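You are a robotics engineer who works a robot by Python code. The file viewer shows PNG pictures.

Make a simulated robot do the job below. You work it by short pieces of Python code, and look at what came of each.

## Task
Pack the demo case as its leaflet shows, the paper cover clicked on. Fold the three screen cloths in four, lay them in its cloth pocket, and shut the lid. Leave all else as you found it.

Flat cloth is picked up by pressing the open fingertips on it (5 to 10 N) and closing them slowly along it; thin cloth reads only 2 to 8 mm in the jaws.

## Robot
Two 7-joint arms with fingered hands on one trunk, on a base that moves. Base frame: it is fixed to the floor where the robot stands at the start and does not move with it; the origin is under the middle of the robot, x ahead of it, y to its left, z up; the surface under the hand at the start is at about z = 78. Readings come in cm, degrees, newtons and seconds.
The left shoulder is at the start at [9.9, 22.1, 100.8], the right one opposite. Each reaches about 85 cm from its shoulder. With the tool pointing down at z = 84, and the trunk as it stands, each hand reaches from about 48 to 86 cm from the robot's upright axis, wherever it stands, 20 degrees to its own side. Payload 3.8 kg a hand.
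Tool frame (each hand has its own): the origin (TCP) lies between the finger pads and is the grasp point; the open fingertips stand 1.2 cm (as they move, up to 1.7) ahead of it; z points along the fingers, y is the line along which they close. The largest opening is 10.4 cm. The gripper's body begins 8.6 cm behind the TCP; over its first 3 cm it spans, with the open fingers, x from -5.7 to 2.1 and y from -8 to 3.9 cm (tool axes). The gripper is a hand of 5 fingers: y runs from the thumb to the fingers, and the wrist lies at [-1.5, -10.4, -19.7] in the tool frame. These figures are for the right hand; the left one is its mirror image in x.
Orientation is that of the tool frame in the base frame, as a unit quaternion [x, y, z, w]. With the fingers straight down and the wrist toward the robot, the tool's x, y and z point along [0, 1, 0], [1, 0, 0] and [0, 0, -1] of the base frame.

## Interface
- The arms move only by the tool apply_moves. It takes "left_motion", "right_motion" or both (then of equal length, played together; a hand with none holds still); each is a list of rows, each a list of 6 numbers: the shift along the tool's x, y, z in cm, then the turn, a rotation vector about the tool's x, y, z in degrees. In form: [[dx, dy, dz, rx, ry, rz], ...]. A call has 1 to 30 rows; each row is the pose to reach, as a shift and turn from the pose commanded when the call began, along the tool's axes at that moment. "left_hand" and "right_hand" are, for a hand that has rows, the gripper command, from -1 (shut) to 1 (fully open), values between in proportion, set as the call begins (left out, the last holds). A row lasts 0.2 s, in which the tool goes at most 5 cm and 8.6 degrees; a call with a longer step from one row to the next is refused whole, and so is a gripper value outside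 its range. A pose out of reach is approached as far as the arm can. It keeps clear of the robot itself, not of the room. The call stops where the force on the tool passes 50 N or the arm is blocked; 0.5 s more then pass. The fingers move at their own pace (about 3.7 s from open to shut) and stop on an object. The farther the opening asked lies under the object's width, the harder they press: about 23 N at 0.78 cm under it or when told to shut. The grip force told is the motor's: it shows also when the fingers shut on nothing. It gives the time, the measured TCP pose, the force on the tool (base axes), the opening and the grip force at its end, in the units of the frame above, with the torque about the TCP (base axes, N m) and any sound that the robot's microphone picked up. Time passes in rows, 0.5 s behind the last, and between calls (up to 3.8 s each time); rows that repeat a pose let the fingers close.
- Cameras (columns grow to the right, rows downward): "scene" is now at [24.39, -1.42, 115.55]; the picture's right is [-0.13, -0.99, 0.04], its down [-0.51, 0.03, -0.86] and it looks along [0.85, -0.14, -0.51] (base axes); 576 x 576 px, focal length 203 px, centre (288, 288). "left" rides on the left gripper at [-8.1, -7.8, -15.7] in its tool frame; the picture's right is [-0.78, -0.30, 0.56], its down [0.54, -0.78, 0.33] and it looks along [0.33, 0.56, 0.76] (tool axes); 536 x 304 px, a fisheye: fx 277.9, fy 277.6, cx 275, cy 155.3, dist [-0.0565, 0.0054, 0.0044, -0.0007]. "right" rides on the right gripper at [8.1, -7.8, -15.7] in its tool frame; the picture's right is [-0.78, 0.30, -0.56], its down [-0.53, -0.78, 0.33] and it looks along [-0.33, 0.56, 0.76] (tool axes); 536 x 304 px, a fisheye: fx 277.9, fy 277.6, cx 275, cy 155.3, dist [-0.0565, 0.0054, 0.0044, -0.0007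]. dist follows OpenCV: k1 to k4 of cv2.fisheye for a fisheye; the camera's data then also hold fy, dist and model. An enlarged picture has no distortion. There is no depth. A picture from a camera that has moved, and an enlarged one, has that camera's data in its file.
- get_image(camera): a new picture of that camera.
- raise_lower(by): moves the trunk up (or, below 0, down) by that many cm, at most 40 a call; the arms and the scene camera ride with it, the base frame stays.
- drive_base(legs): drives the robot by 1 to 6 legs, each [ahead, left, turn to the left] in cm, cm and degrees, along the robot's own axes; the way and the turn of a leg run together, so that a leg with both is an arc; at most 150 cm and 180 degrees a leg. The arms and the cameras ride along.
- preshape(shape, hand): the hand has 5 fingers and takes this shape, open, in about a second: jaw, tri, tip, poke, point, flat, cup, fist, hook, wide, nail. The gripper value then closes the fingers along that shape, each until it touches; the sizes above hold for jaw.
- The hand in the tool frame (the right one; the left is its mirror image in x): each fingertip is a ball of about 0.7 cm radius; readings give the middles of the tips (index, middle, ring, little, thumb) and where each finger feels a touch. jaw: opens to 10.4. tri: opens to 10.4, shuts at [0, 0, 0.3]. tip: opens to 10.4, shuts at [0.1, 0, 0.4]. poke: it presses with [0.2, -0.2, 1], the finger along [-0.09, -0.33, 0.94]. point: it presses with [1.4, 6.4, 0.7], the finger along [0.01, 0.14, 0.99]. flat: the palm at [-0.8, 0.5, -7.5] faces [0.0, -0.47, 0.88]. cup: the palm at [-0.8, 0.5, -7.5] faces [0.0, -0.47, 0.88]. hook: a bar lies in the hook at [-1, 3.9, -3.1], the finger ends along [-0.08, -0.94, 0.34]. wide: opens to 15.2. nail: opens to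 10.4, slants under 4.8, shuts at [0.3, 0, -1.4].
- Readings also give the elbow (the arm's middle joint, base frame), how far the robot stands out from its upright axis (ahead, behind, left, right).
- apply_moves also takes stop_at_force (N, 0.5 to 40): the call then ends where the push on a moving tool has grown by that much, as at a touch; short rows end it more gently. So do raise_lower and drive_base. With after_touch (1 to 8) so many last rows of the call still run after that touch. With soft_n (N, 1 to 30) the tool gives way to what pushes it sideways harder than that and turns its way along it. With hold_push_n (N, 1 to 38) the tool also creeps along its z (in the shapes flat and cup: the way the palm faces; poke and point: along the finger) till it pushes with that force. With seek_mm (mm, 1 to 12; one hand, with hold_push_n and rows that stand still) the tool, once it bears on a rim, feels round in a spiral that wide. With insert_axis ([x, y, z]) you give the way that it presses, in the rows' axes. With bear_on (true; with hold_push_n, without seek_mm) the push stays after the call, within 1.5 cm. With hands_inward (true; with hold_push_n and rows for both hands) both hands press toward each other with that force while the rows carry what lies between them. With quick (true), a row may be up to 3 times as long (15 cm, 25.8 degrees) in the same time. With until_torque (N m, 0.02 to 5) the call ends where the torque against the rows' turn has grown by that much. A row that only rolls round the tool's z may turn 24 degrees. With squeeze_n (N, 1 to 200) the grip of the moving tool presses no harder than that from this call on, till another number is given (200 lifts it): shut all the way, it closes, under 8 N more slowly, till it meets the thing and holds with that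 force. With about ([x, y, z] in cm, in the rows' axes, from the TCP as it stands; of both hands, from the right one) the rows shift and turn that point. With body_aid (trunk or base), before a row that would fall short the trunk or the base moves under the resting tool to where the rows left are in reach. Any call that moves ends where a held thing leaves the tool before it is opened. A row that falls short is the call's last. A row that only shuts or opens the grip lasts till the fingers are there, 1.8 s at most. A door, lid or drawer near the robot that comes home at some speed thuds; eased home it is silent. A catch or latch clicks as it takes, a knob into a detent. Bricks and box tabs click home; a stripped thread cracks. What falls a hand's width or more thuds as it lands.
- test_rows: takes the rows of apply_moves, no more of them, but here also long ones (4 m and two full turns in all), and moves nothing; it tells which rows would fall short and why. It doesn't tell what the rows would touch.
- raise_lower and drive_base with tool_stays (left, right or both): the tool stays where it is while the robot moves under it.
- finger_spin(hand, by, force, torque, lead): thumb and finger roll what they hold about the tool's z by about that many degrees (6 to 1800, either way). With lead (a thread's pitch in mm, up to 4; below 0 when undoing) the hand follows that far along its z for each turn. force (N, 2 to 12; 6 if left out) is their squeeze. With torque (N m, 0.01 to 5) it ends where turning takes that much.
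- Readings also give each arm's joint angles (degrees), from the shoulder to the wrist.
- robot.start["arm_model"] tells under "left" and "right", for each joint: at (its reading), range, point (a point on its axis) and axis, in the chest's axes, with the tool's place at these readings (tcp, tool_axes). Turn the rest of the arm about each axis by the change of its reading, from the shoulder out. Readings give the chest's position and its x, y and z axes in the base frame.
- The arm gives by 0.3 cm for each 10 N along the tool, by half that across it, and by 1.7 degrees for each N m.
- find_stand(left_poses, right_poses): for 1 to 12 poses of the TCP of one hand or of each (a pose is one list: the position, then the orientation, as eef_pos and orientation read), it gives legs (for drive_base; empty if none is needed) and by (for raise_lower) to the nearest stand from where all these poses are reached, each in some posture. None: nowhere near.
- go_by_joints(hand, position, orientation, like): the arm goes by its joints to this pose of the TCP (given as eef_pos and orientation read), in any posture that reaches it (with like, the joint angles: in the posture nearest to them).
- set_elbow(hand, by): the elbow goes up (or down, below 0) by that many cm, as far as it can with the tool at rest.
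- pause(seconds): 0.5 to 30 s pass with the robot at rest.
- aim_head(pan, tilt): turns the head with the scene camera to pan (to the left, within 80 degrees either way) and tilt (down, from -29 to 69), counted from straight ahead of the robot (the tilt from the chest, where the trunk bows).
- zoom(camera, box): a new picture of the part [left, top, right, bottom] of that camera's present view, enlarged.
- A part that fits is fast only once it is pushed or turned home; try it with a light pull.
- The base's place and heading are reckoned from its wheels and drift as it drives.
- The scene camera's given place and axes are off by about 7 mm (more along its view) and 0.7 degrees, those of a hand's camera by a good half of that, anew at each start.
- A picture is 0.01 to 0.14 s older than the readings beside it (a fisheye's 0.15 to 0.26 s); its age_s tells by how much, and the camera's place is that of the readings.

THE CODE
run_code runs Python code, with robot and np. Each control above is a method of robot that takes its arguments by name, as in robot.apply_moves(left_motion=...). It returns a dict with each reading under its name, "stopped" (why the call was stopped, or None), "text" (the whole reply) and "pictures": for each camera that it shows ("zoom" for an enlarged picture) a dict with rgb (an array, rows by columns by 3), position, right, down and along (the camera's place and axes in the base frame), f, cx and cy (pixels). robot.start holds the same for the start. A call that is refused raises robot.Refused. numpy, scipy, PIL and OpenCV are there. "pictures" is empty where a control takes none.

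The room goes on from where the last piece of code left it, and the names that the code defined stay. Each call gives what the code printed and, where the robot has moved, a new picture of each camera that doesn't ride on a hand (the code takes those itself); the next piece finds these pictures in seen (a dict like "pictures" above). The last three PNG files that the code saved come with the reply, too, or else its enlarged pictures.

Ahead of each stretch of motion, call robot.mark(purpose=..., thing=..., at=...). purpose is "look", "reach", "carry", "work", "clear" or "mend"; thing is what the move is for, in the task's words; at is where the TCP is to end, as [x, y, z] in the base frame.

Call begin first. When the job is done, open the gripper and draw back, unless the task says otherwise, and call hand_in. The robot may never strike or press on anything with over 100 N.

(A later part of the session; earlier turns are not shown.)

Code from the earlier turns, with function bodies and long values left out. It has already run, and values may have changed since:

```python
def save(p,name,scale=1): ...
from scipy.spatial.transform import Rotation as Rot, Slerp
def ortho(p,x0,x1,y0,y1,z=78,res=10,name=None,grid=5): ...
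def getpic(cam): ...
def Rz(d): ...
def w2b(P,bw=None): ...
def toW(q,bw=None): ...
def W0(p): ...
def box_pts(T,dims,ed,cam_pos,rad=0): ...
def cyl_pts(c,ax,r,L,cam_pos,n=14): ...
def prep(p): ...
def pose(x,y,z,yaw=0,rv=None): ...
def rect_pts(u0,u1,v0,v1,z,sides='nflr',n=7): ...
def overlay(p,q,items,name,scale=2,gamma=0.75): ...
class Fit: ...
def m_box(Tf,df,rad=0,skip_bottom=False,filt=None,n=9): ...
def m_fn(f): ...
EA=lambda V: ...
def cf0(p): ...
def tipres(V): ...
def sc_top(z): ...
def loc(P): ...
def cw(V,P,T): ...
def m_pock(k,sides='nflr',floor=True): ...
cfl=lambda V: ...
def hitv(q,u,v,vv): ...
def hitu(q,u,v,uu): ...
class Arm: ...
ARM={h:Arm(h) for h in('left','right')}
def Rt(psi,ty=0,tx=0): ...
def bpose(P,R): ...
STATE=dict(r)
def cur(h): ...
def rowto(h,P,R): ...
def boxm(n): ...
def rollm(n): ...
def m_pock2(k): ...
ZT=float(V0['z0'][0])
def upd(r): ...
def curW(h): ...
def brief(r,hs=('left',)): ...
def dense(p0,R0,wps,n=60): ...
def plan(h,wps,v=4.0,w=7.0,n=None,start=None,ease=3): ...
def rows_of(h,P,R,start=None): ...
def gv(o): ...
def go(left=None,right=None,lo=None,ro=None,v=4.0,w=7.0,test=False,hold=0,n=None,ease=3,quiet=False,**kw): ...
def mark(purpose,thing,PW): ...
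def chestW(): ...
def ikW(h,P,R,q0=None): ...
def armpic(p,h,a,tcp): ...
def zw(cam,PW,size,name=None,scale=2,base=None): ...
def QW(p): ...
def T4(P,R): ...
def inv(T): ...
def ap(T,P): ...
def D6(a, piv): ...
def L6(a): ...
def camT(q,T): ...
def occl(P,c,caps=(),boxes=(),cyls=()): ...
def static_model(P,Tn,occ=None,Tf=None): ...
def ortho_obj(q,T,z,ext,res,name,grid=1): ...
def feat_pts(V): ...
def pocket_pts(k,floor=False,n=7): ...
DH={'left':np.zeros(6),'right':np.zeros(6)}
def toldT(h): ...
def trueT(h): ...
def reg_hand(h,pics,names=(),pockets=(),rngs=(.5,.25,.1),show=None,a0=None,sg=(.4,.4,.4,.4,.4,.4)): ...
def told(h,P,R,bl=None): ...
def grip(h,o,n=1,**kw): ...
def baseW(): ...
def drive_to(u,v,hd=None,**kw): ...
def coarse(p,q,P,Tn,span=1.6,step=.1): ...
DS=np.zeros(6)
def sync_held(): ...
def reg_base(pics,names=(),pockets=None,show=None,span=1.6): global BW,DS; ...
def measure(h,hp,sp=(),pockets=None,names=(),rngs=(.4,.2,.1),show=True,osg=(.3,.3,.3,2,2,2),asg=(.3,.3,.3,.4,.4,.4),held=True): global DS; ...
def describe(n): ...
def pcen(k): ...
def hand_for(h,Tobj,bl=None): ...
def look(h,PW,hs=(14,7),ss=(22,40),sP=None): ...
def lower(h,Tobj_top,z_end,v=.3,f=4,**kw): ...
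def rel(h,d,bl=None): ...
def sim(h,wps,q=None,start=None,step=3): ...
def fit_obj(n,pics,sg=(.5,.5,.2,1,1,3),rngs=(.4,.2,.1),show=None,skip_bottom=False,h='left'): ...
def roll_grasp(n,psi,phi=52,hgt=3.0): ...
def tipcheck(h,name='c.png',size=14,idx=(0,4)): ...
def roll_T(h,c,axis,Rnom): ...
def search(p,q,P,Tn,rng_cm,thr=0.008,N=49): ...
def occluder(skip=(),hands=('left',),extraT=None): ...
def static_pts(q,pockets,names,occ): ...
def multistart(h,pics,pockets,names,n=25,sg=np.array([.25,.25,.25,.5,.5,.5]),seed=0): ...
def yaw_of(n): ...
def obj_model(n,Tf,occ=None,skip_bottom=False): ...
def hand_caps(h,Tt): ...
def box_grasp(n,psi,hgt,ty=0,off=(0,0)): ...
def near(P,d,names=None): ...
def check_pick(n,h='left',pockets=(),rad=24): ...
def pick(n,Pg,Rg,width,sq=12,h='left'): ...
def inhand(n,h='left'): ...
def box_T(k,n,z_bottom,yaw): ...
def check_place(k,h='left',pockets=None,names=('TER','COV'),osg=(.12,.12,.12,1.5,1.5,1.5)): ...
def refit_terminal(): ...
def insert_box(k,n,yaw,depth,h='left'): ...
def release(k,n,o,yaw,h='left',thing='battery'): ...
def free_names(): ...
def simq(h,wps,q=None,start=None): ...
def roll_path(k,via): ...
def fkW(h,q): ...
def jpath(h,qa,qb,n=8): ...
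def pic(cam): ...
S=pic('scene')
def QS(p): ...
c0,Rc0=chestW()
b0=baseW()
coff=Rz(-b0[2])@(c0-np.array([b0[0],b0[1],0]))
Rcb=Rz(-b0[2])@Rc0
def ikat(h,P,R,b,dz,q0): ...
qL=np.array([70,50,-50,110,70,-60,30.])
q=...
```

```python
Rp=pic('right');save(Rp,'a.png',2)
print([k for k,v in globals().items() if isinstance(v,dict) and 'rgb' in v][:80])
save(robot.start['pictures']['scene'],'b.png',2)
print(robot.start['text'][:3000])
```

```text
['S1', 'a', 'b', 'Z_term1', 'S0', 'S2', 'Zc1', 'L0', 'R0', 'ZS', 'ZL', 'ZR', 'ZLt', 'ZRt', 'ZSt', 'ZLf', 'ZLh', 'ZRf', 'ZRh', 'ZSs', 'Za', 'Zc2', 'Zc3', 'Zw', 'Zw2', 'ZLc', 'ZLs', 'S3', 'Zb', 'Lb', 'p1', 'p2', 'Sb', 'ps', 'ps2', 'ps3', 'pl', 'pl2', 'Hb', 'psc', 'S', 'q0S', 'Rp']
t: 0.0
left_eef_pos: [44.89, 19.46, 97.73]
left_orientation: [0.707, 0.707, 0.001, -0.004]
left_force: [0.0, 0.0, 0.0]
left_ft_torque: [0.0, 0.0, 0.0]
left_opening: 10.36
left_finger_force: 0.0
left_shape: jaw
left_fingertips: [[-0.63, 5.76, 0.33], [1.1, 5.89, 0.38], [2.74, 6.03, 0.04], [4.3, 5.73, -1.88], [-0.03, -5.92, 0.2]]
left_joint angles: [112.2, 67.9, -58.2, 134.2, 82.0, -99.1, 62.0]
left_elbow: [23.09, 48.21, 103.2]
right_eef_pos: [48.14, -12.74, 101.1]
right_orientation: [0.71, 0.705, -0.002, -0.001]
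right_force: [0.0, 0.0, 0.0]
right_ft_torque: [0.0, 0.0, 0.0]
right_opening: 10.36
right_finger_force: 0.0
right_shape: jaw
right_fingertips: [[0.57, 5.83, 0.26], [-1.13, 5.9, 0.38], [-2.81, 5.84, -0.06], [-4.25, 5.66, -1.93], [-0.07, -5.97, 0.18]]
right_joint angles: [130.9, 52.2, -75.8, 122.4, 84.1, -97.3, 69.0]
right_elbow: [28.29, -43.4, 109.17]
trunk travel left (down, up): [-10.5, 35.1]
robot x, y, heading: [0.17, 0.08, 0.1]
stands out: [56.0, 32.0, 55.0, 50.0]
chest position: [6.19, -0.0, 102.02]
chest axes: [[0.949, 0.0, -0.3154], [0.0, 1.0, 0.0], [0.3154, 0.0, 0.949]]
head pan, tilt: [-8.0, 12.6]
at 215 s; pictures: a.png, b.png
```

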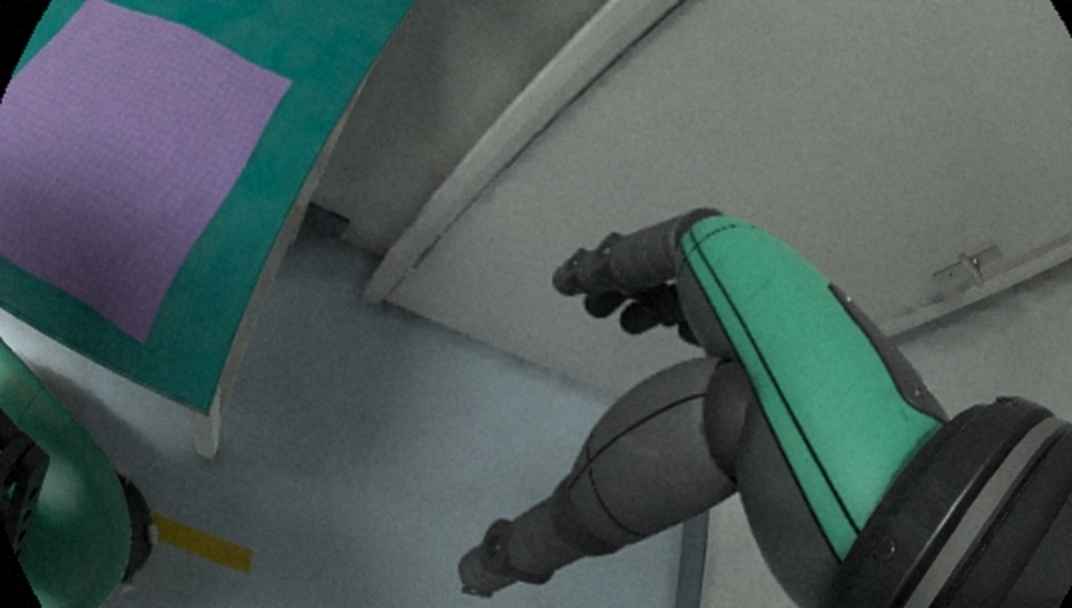

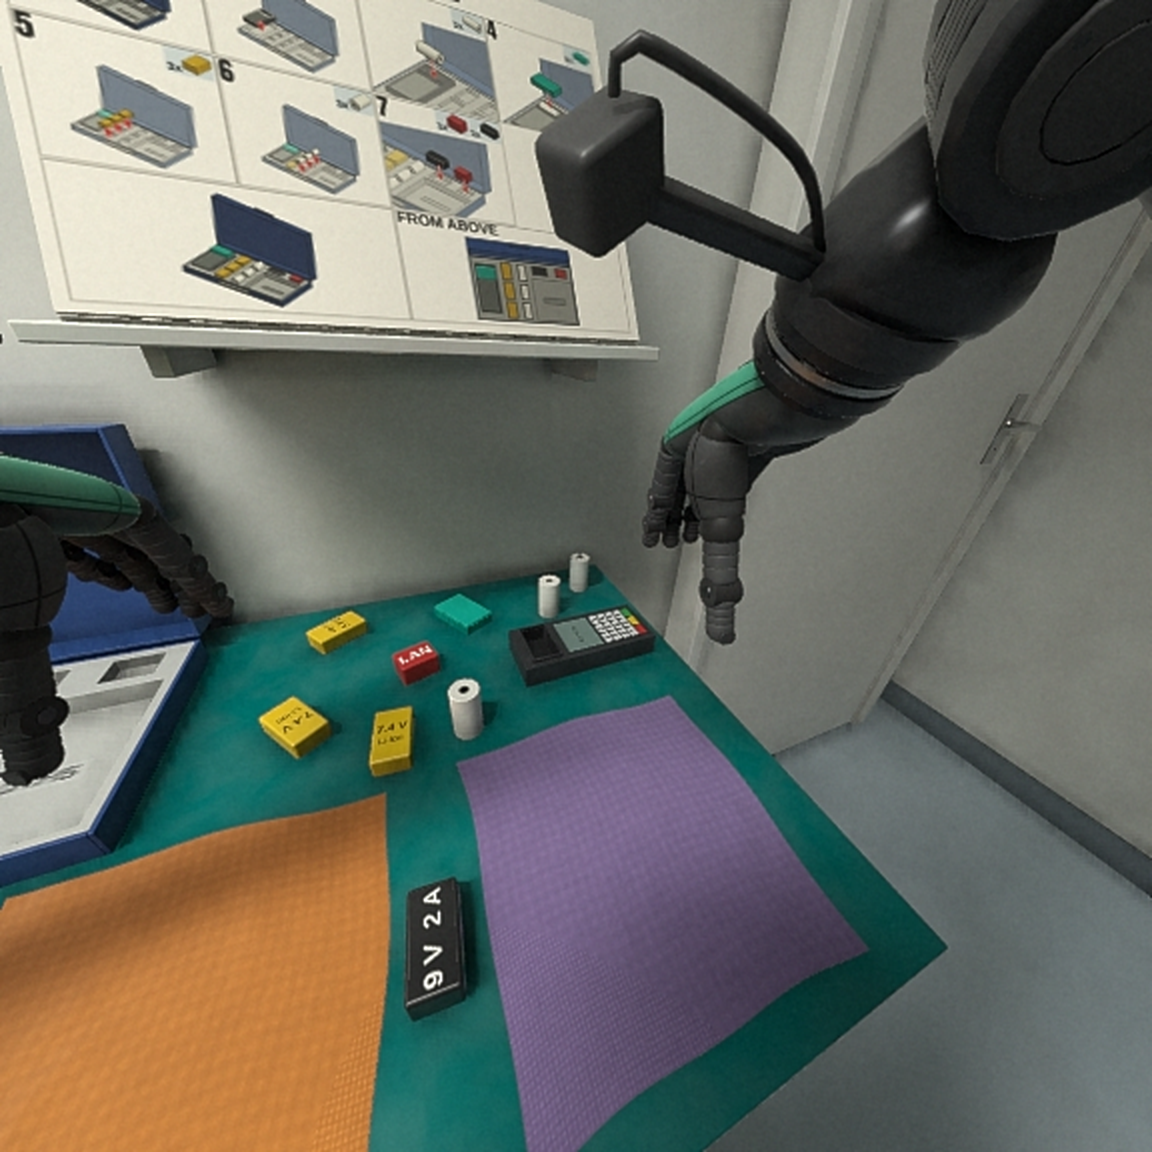

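```python
wps=[rel('left',[-.3,0,4.5],3),([50,4,88],Rt(-45))]
go(left=wps,test=True)
mark('clear','LAN adapter',[50,4,88])
r=go(left=wps)
mark('reach','screen cloth',[28,-11,79.5])
r=drive_to(-11,-18,0)
r=upd(robot.raise_lower(by=14));brief(r,('left','right'));print(chestW(),STATE['trunk travel left (down, up)'])
r=upd(robot.aim_head(pan=15,tilt=32))
```

```text
11 rows: every row is in reach
left 
t 217.9 stopped: None []
  left W [49.87  4.15 88.11] F [0.1, 0.1, 0.0] T [-0.02, 0.01, 0.0] open 3.84 grip 0.1 elbow [32.95 42.66 99.71] q [89.8, 76.7, -56.5, 136.8, 80.0, -71.7, 31.4]
drove None 220.1 [ -8.41 -19.82  -0.21]
t 222.4 stopped: None []
  left W [ 37.28  -2.02 101.91] F [-0.1, 0.0, 0.0] T [-0.01, -0.02, 0.01] open 3.84 grip 0.1 elbow [  8.96  27.78 109.69] q [58.9, 62.9, -39.9, 125.9, 70.4, -78.1, 24.3]
  right W [ 27.49 -62.47 111.91] F [0.0, 0.4, 0.3] T [-0.03, 0.0, -0.03] open 10.36 grip 0.1 elbow [-14.02 -68.84 121.91] q [80.3, 116.0, -51.3, 123.0, 105.3, -68.9, 7.4]
(array([ -8.16, -19.53, 117.53]), array([[ 0.99, -0.  ,  0.12],
       [ 0.  ,  1.  , -0.  ],
       [-0.12,  0.  ,  0.99]])) [-24.7, 20.9]
at 224 s; pictures: scene
```

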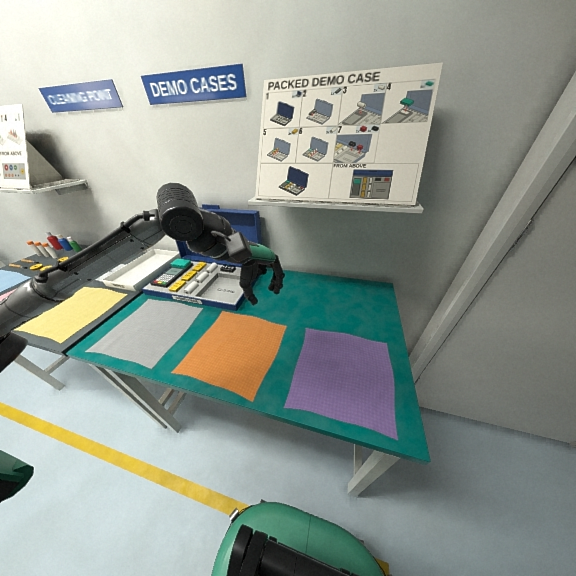

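```python
Sb=getpic('scene')
ps=[zw('scene',[63,38,81],40,base=Sb),zw('scene',[60,42,81],24,base=Sb)]
reg_base(ps,names=['TER','COV','B1','B2','B3','rA','rB','rC'],pockets=['C'],show='b.png')
S=pic('scene');ortho(QS(S),20,60,-45,60,ZT+.2,11,'a.png',5)
pz=zw('scene',[38,-21,78.2],40,base=Sb);ortho(QS(pz),20,56,-40,-3,ZT+.2,25,'c.png',5);
```

```text
s [-0.05  0.44  0.   -0.17 -0.11 -0.17] +- [0.05 0.05 0.05 0.03 0.03 0.03]
[('C', 34, 34, 0.02), ('TER', 81, 104, 0.012), ('COV', 49, 49, 0.022), ('B1', 38, 38, 0.011), ('B2', 37, 37, 0.019), ('B3', 18, 18, 0.063), ('rA', 12, 12, 0.098), ('rB', 23, 23, 0.047), ('rC', 23, 23, 0.015), ('C', 17, 34, 0.023), ('TER', 70, 104, 0.006), ('COV', 49, 49, 0.009), ('B1', 38, 38, 0.012), ('B2', 37, 37, 0.018), ('B3', 18, 18, 0.058), ('rA', 11, 12, 0.079), ('rB', 23, 23, 0.042), ('rC', 23, 23, 0.017)]
BW [ 0.23 -0.5  16.08] base [ -8.45 -19.31  -0.38]
at 224 s; pictures: b.png, a.png, c.png
```

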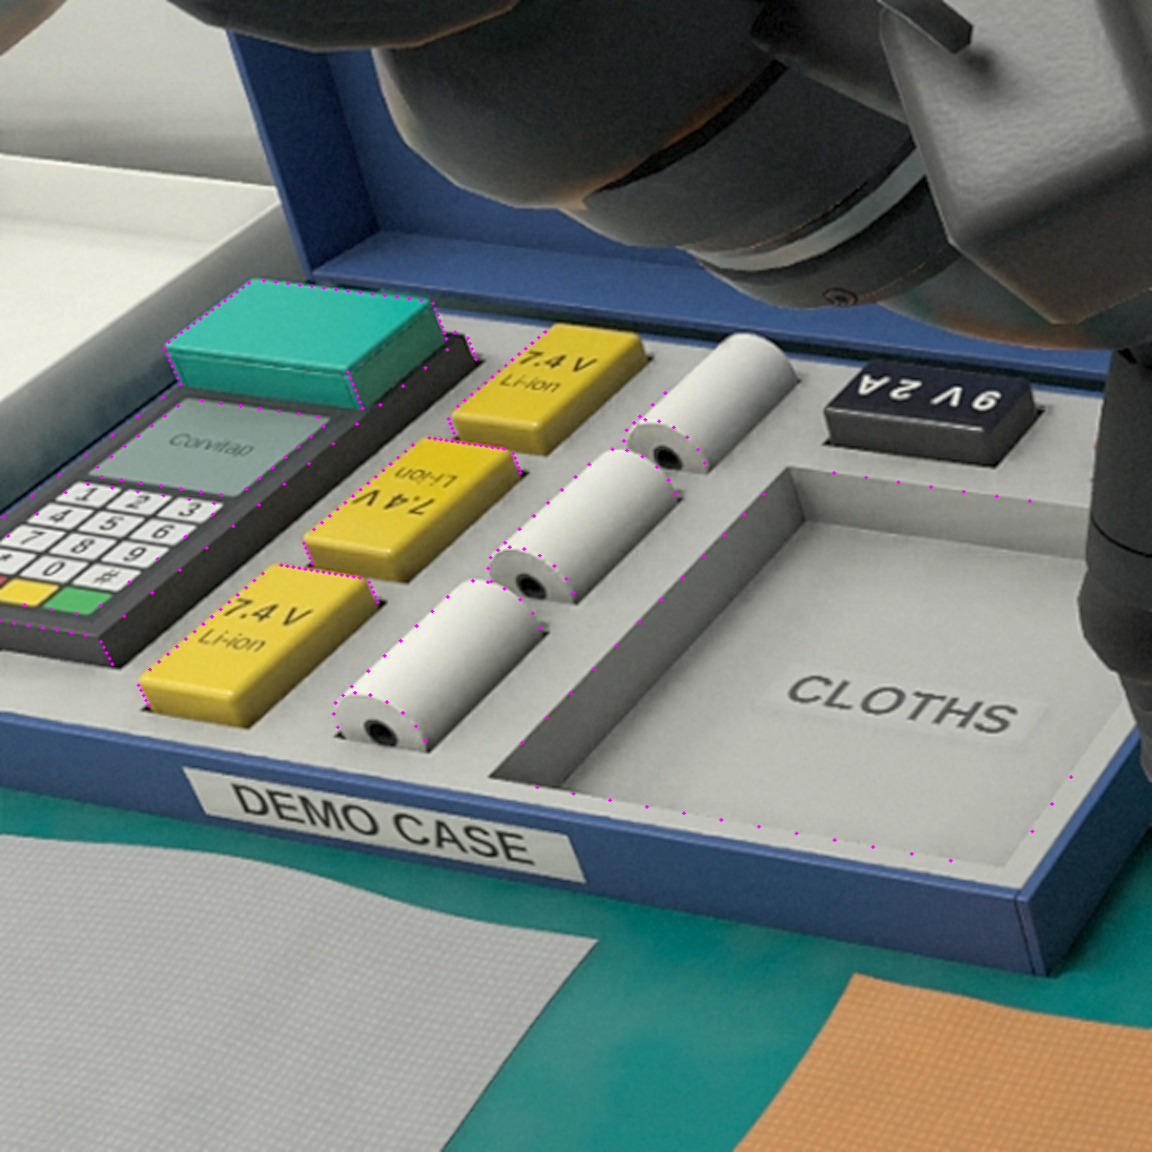

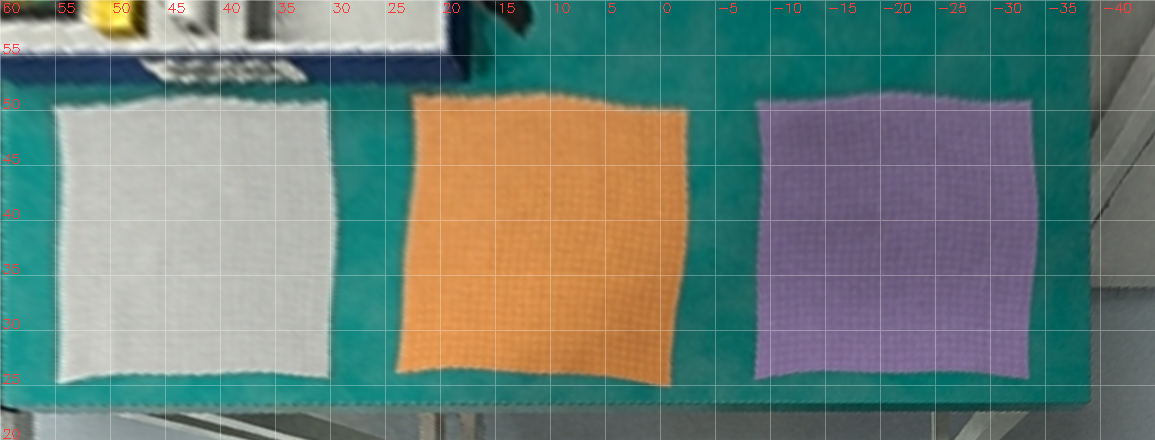

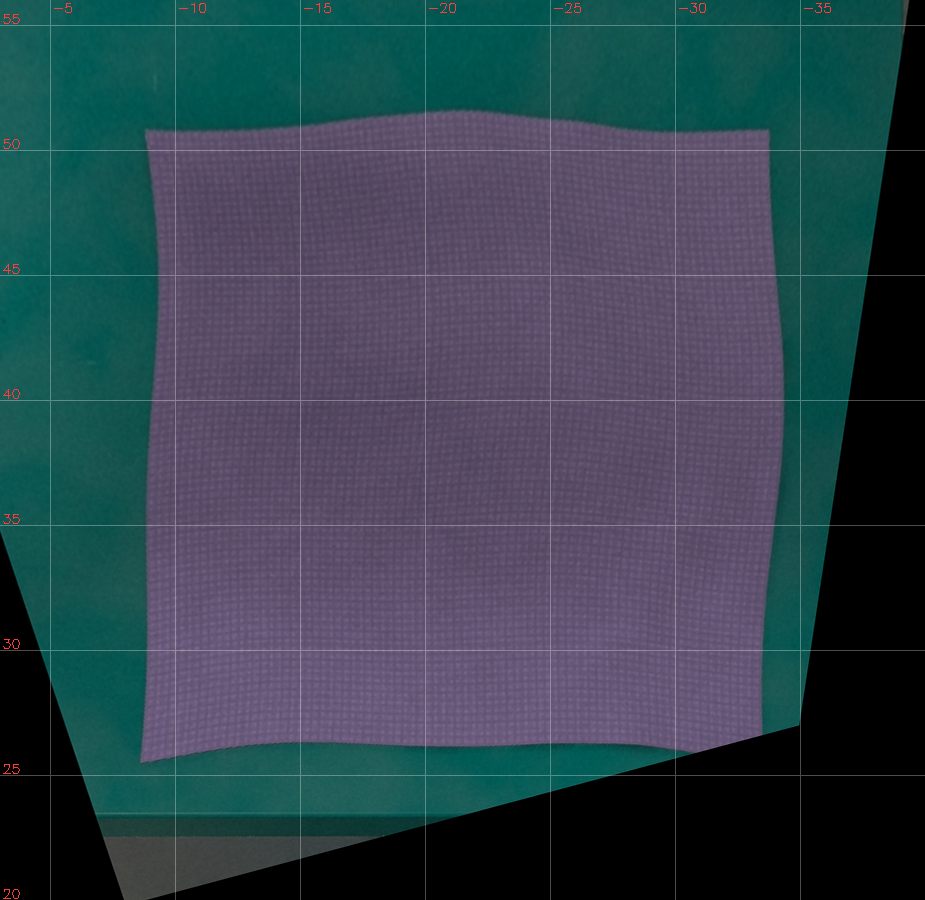

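```python
DH['left'][:]=[.1,.05,.3,0,0,0];DH['right']=np.array([.1,0,.3,0,0,0.])
def corner_pose(h,corner,psi,ins=(3.0,2.4),z=ZT+1.25,ty=0):
    s=1 if h=='left' else -1
    return np.array([corner[0]+ins[0],corner[1]-s*ins[1],z]),Rt(-s*psi,-s*ty)
NL,NR=np.array([25.5,-8.6]),np.array([25.6,-33.5])
PL,RL=corner_pose('left',NL,15);PR,RR=corner_pose('right',NR,15)
L=[told('left',PL+[0,0,6],RL,3),told('left',PL+[0,0,1.5],RL)];Rr=[told('right',PR+[0,-2,7],RR,3),told('right',PR+[0,0,1.5],RR)]
go(left=L,right=Rr,test=True)
go(left=L+[(PL,RL),(PL+[9,0,8],RL),(PL+[19,0,1],Rt(0,-12))],right=Rr+[(PR,RR),(PR+[9,0,8],RR),(PR+[19,0,1],Rt(0,12))],test=True)
sim('left',L);sim('right',Rr)
for h,P,R in(('left',PL,RL),('right',PR,RR)): print(P+R@[-8.1 if h=='left' else 8.1,-7.8,-15.7])
```

```text
14 rows: right hand would fall short: row 6, 7, 8, 9, 10, 11, 12, 13, 14 (row 6: joint 4 at its end (1 is at the shoulder); short by 1.1 cm and 0.0 degrees; another posture of the arm reaches the last pose; with body_aid the robot looks for a place from which the rows are in reach)
left 
20 rows: right hand would fall short: row 6, 7, 8, 9, 10, 11, 12, 13 (row 6: joint 4 at its end (1 is at the shoulder); short by 1.1 cm and 0.0 degrees; another posture of the arm reaches the last pose; with body_aid the robot looks for a place from which the rows are in reach)
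left 
   [34.2 -4.9 96.2] [ 64.  66. -58. 134.  58. -71.  42.] err 0.01 elbow [  9.  29. 111.] wrist [ 25.   1. 116.]
   [29.6 -9.7 87.4] [ 56.  57. -72. 139.  31. -76.  63.] err 0.02 elbow [ 10.  26. 106.] wrist [ 20.  -5. 107.]
   [ 28.4 -11.   80.5] [ 42.  52. -72. 133.  16. -74.  64.] err 0.01 elbow [  8.  24. 101.] wrist [ 19.  -7. 100.]
   [ 27.4 -56.5 107. ] [ 84. 114. -61. 134.  97. -64.  17.] err 0.02 elbow [-14. -69. 121.] wrist [ 17. -59. 127.]
   [ 27.8 -48.2  99.6] [ 71. 108. -62. 143.  77. -55.  36.] err 1.62 elbow [-10. -70. 121.] wrist [ 18. -52. 119.]
   [ 28.2 -39.9  92.1] [ 56.  88. -62. 143.  48. -60.  56.] err 3.71 elbow [ -1. -70. 116.] wrist [ 20. -45. 111.]
   [ 28.5 -32.4  84. ] [ 44.  65. -67. 140.  25. -69.  62.] err 0.02 elbow [  5. -67. 106.] wrist [ 19. -37. 104.]
   [ 28.5 -31.1  80.5] [ 37.  60. -65. 135.  18. -68.  61.] err 0.01 elbow [  5. -65. 103.] wrist [ 19. -35. 100.]
[ 18.87 -16.81  95.02]
[ 18.97 -25.29  95.02]
at 224 s; pictures: scene
```

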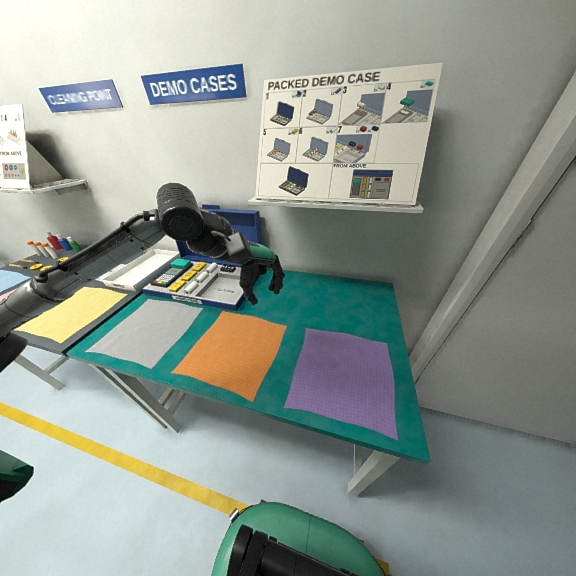

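```python
L=[([35,-7,91],Rt(-20),5),told('left',PL+[1,0,5],RL,2),told('left',PL+[0,0,1.2],RL)];Rr=[([36,-42,94],Rt(10),8),told('right',PR+[1.5,-1,5],RR,2),told('right',PR+[0,0,1.2],RR)]
go(left=L,right=Rr,test=True)
go(left=L+[(PL,RL),(PL+[9,0,8],RL),(PL+[19,0,1],Rt(0,-12))],right=Rr+[(PR,RR),(PR+[9,0,8],RR),(PR+[19,0,1],Rt(0,12))],test=True);
```

```text
14 rows: every row is in reach
left 
20 rows: every row is in reach
left
at 224 s; pictures: scene
```

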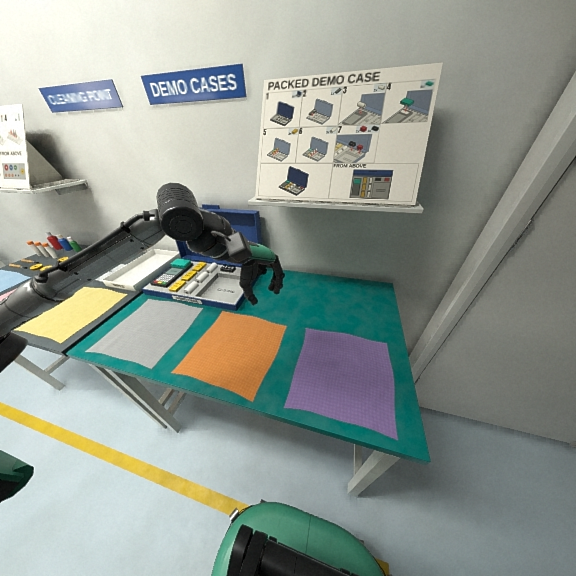

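```python
mark('reach','screen cloth',PL)
r=upd(robot.preshape(shape='tri',hand='right'))
r=go(left=L,right=Rr,lo=3.6,ro=3.6,hold=2)
zw('scene',[30,-21,80],36,'a.png');zw('left',PL,14,'b.png');zw('right',PR,14,'c.png')
for h in('left','right'): print(ap(trueT(h),np.array(STATE[h+'_fingertips']))[[0,1,4]])
```

```text
t 228.0 stopped: None [('left_mean force', [0.03, 0.0, -0.07]), ('right_mean force', [0.1, 0.34, -0.04])]
  left W [ 28.39 -10.95  80.22] F [0.0, 0.1, 0.1] T [-0.02, 0.01, 0.01] open 3.62 grip 0.0 elbow [ 6.75 23.85 99.52] q [35.1, 50.5, -65.4, 133.2, 14.1, -74.9, 60.4]
  right W [ 28.56 -31.14  80.15] F [0.1, 0.3, 0.2] T [-0.03, 0.01, 0.0] open 3.62 grip 0.0 elbow [  6.72 -65.42 104.8 ] q [46.6, 61.3, -76.2, 134.9, 18.2, -66.8, 66.2]
[[ 30.72 -12.43  80.11]
 [ 31.09 -10.74  80.06]
 [ 25.98 -10.26  80.31]]
[[ 30.85 -29.58  80.1 ]
 [ 31.29 -31.37  80.04]
 [ 26.15 -31.85  80.18]]
at 228 s; pictures: scene, a.png, b.png, c.png
```

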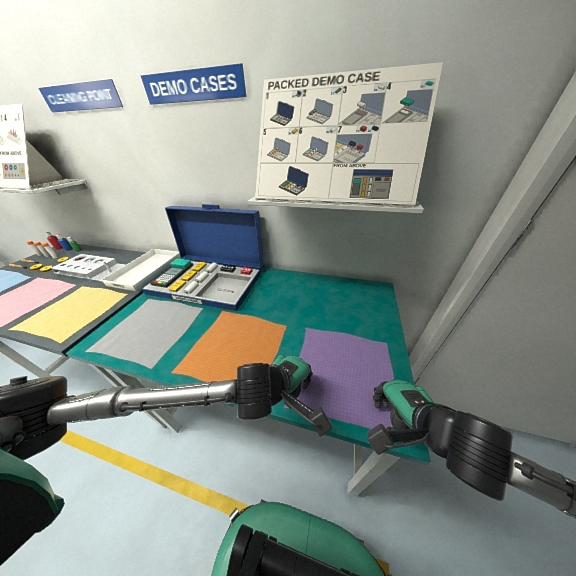

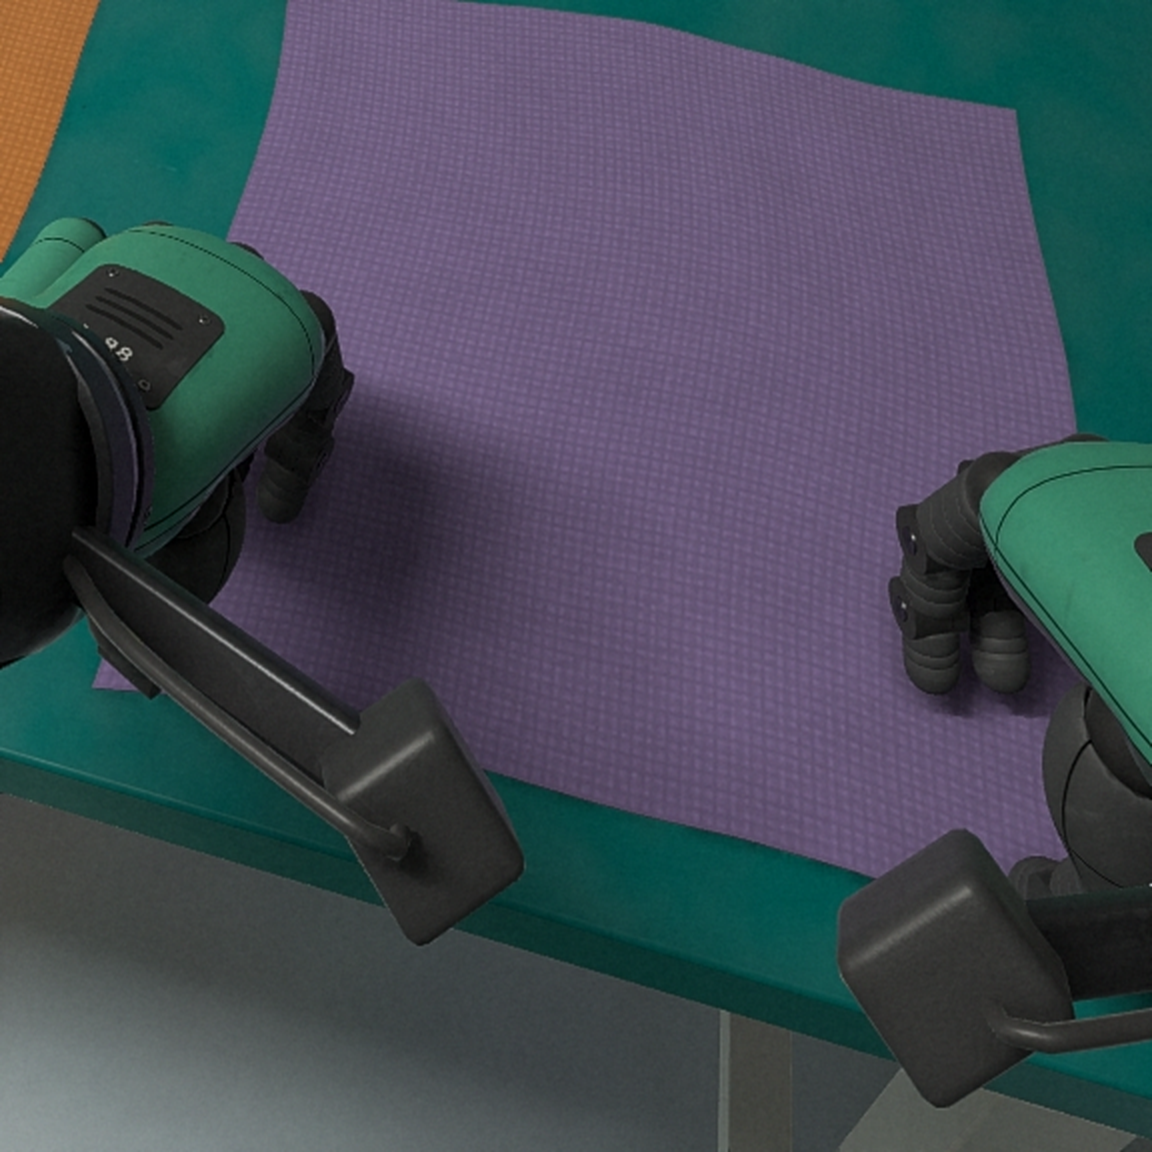

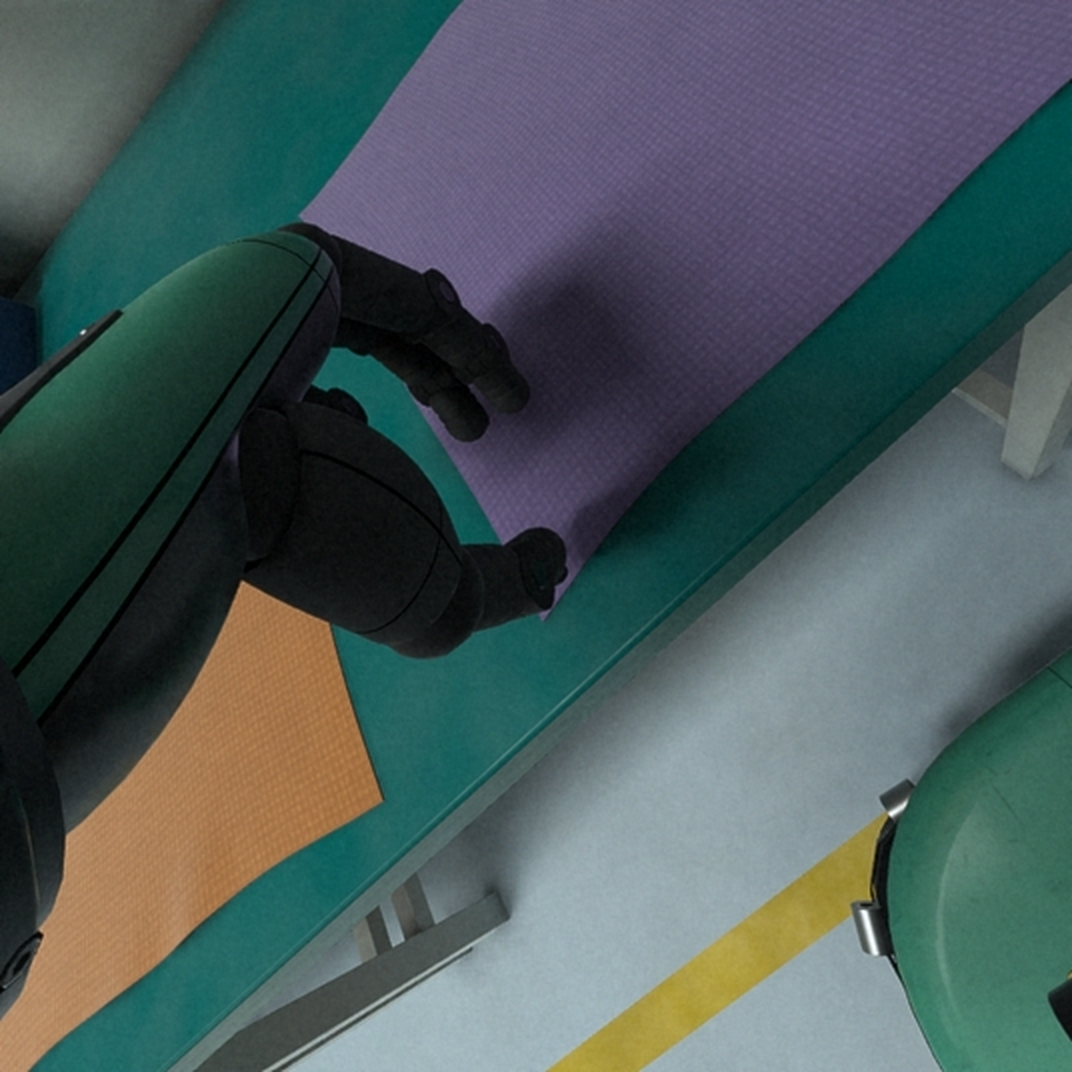

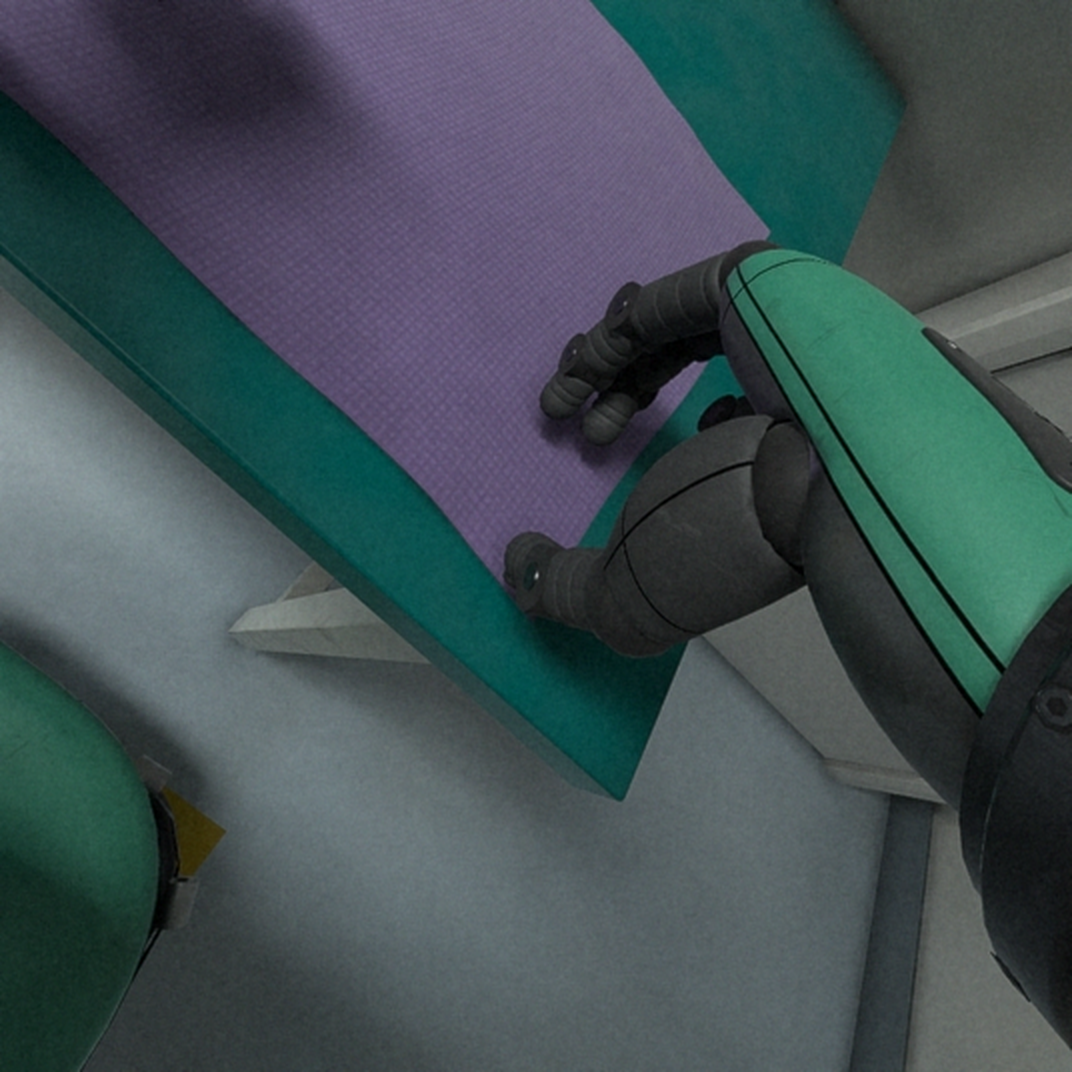

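```python
mark('work','screen cloth',PL)
def press(hs,shift={},n=6,f=7):
    a={}
    for h in hs:
        p,R=curW(h);d=np.array(shift.get(h,[0,0,0]),float);a[h+'_motion']=rows_of(h,[p+d]*n,[R]*n)
    r=upd(robot.apply_moves(**a,hold_push_n=f));brief(r,hs);return r
r=press(('left','right'),{'left':[.45,0,-.3],'right':[.35,0,0]})
print(r['text'][-600:])
zw('left',PL,9,'b.png');zw('right',PR,9,'c.png');
for h in('left','right'): print(ap(trueT(h),np.array(STATE[h+'_fingertips']))[[0,1,4]])
```

```text
t 229.7 stopped: None [('left_mean force', [-0.19, 0.53, 5.3]), ('left_touch', [None, None, None, None, [-0.29, -2.85, 1.23]]), ('right_mean force', [0.09, -0.32, 4.2]), ('right_touch', [None, None, None, None, [0.32, -2.98, 1.2]])]
  left W [ 28.88 -11.02  79.19] F [-0.5, 0.9, 8.4] T [-0.02, 0.21, -0.03] open 3.52 grip 0.0 elbow [ 6.75 23.56 99.21] q [34.8, 49.7, -65.7, 130.8, 13.6, -73.3, 59.9]
  right W [ 28.84 -31.13  79.08] F [0.1, -1.1, 9.2] T [-0.06, 0.08, -0.04] open 3.68 grip 0.0 elbow [  6.8  -65.13 104.41] q [45.7, 60.4, -76.6, 132.8, 17.0, -65.5, 66.2]
-3.71, -0.81, -6.24], [-0.05, -2.61, 0.27]]
right_touch: [-, -, -, -, [0.32, -2.98, 1.2]]
right_joint angles: [45.7, 60.4, -76.6, 132.8, 17.0, -65.5, 66.2]
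right_elbow: [24.8, -61.2, 104.41]
left joints allow a turn about the tool's z of: [240.0, -80.0]
right joints allow a turn about the tool's z of: [60.0, -240.0]
trunk travel left (down, up): [-24.7, 20.9]
robot x, y, heading: [-2.54, -21.39, 15.7]
stands out: [44.0, 38.0, 49.0, 52.0]
chest position: [-2.58, -21.09, 117.51]
chest axes: [[0.9553, 0.2724, -0.1148], [-0.2742, 0.9617, 0.0], [0.1104, 0.0315, 0.9934]]
head pan, tilt: [15.1, 32.0]
[[ 31.16 -12.37  79.14]
 [ 31.55 -10.92  79.1 ]
 [ 26.54 -10.21  79.22]]
[[ 31.12 -29.56  79.03]
 [ 31.57 -31.36  78.98]
 [ 26.43 -31.84  79.1 ]]
at 230 s; pictures: scene, b.png, c.png
```

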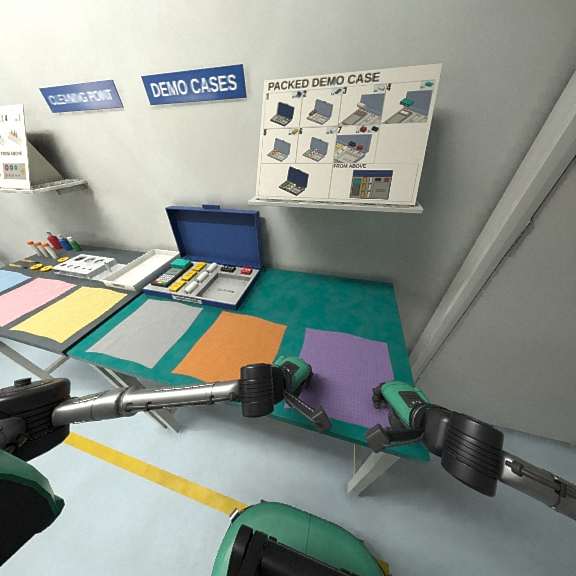

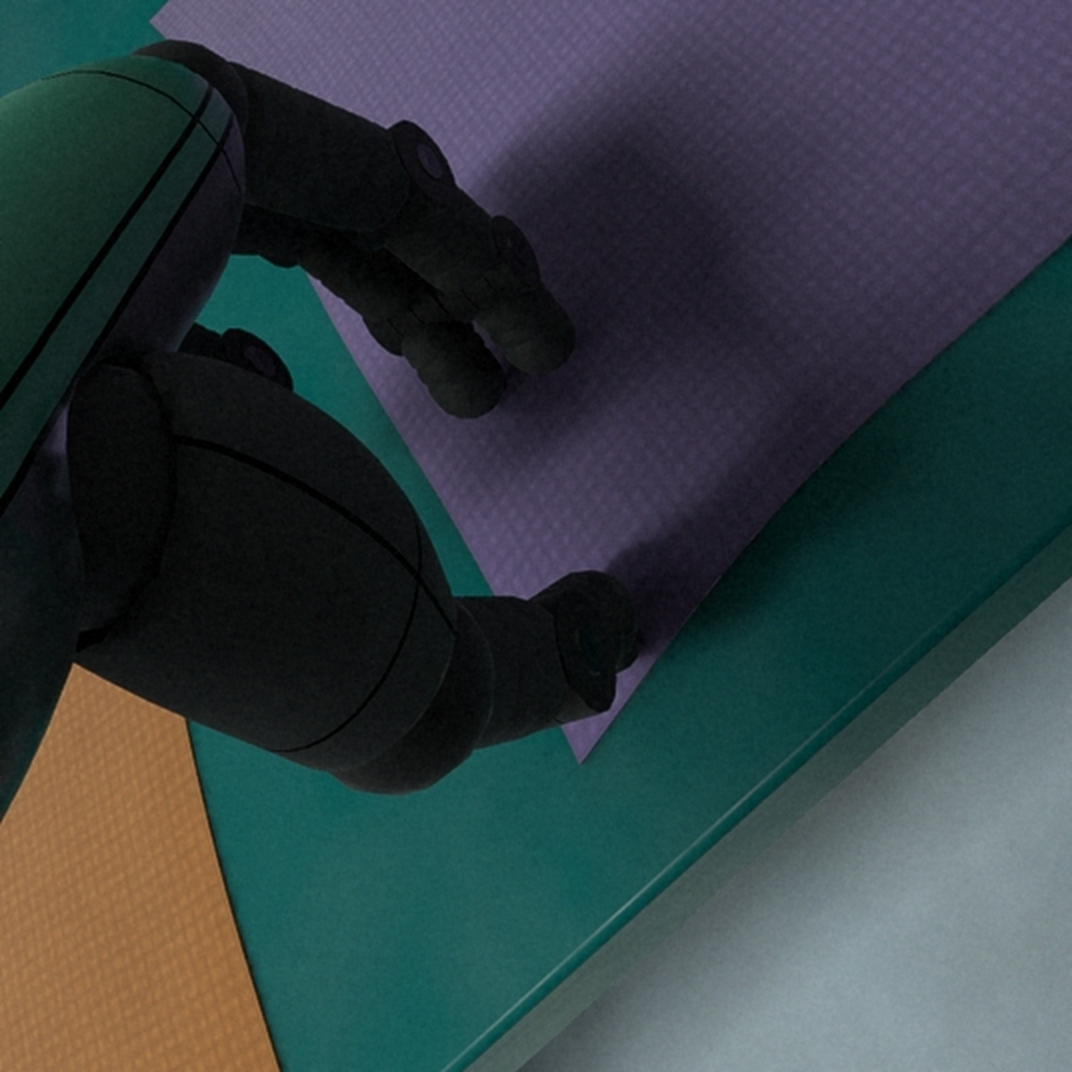

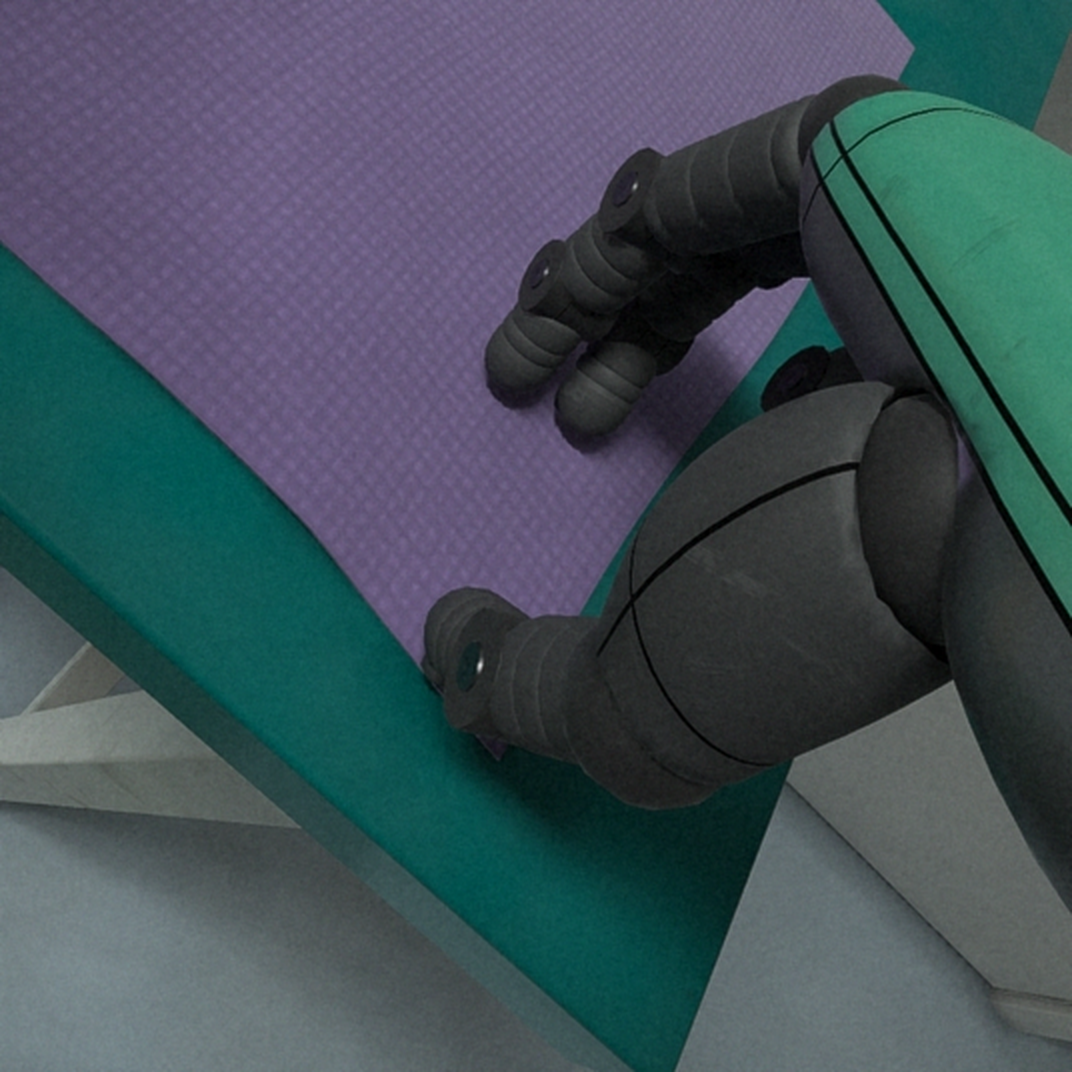

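```python
a={h+'_motion':[[0,0,0,1.2,0,0],[0,0,0,2.4,0,0]]+[[0,0,0,3.2,0,0]]*3 for h in('left','right')}
print(Rt(0,0,-3.2)[:,1],(Rt(0)@Rot.from_rotvec(np.radians([3.2,0,0])).as_matrix())[:,1])
r=upd(robot.apply_moves(**a,hold_push_n=8));brief(r,('left','right'))
for h in('left','right'): print(ap(trueT(h),np.array(STATE[h+'_fingertips']))[[0,1,4]])
```

```text
[ 1.    0.   -0.06] [ 1.    0.   -0.06]
t 231.2 stopped: None [('left_mean force', [0.67, -0.21, 8.17]), ('right_mean force', [-0.3, 0.4, 8.84]), ('right_touch', [[1.37, 2.51, 1.19], None, None, None, None])]
  left W [ 28.98 -11.02  79.28] F [0.3, 0.2, 8.7] T [-0.03, -0.26, 0.02] open 3.46 grip 0.1 elbow [ 7.29 23.28 99.2 ] q [35.9, 48.8, -64.8, 129.7, 17.6, -74.6, 58.3]
  right W [ 28.95 -31.1   79.21] F [-0.9, -0.2, 9.5] T [0.09, -0.19, -0.02] open 3.48 grip 0.1 elbow [  7.29 -64.87 104.38] q [47.2, 59.6, -75.9, 131.8, 21.8, -66.6, 63.9]
[[ 31.15 -12.45  79.04]
 [ 31.64 -10.7   78.98]
 [ 26.64 -10.28  79.39]]
[[ 31.13 -29.72  79.  ]
 [ 31.66 -31.32  78.99]
 [ 26.53 -31.82  79.36]]
at 231 s; pictures: scene
```

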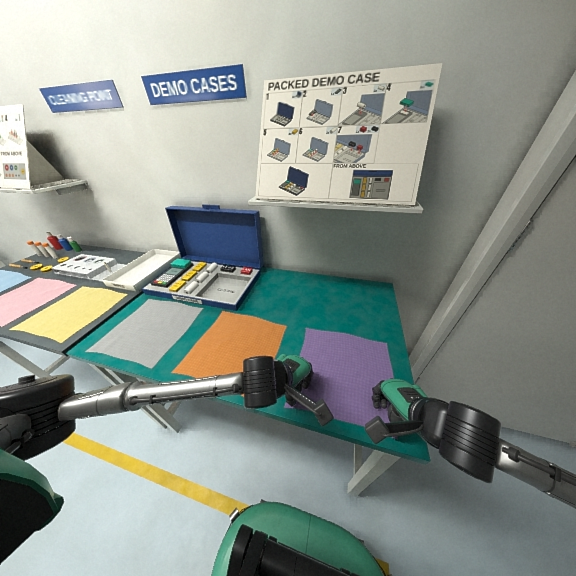

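```python
a={'left_motion':[[0,0,0,-1.7,0,0]]*3,'right_motion':[[0,0,0,-2.0,0,0]]*3}
r=upd(robot.apply_moves(**a,hold_push_n=8));brief(r,('left','right'))
a={h+'_motion':[[0]*6]*8 for h in('left','right')}
r=upd(robot.apply_moves(**a,left_hand=-1,right_hand=-1,hold_push_n=8,squeeze_n=15));brief(r,('left','right'))
zw('scene',[34,-21,80],40,'a.png');zw('left',PL,9,'b.png');zw('right',PR,9,'c.png');
for h in('left','right'): print(ap(trueT(h),np.array(STATE[h+'_fingertips']))[[0,1,4]])
```

```text
t 232.3 stopped: None [('left_mean force', [0.43, 0.87, 7.2]), ('right_mean force', [-0.71, -0.82, 7.73])]
  left W [ 28.91 -10.96  79.22] F [0.0, 0.4, 8.0] T [-0.06, -0.21, 0.02] open 3.54 grip 0.1 elbow [ 6.91 23.4  99.1 ] q [35.1, 49.3, -65.3, 130.4, 15.1, -73.9, 59.1]
  right W [ 28.88 -31.12  79.13] F [-1.1, -0.6, 8.3] T [0.09, -0.16, -0.02] open 3.54 grip 0.1 elbow [  6.91 -65.15 104.4 ] q [46.1, 60.3, -76.2, 132.5, 18.8, -65.4, 65.2]
t 235.9 stopped: None [('left_mean force', [3.16, 0.33, 6.57]), ('right_mean force', [2.7, 1.56, 6.92])]
  left W [ 29.03 -10.98  79.02] F [3.5, -0.2, 7.6] T [0.02, -0.08, -0.02] open 0.0 grip 14.8 elbow [ 6.92 23.39 99.  ] q [35.0, 49.1, -65.4, 130.1, 14.7, -73.9, 59.1]
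  right W [ 29.08 -31.1   79.03] F [2.8, 1.3, 8.0] T [0.02, -0.09, 0.0] open 0.64 grip 14.8 elbow [  6.93 -65.05 104.3 ] q [46.1, 60.0, -76.1, 132.2, 18.8, -65.5, 65.1]
[[ 30.16 -12.03  79.21]
 [ 29.29 -10.11  79.16]
 [ 29.34 -11.35  79.22]]
[[ 30.29 -29.83  78.89]
 [ 30.62 -31.66  78.92]
 [ 29.61 -30.8   79.39]]
at 236 s; pictures: scene, a.png, b.png, c.png
```

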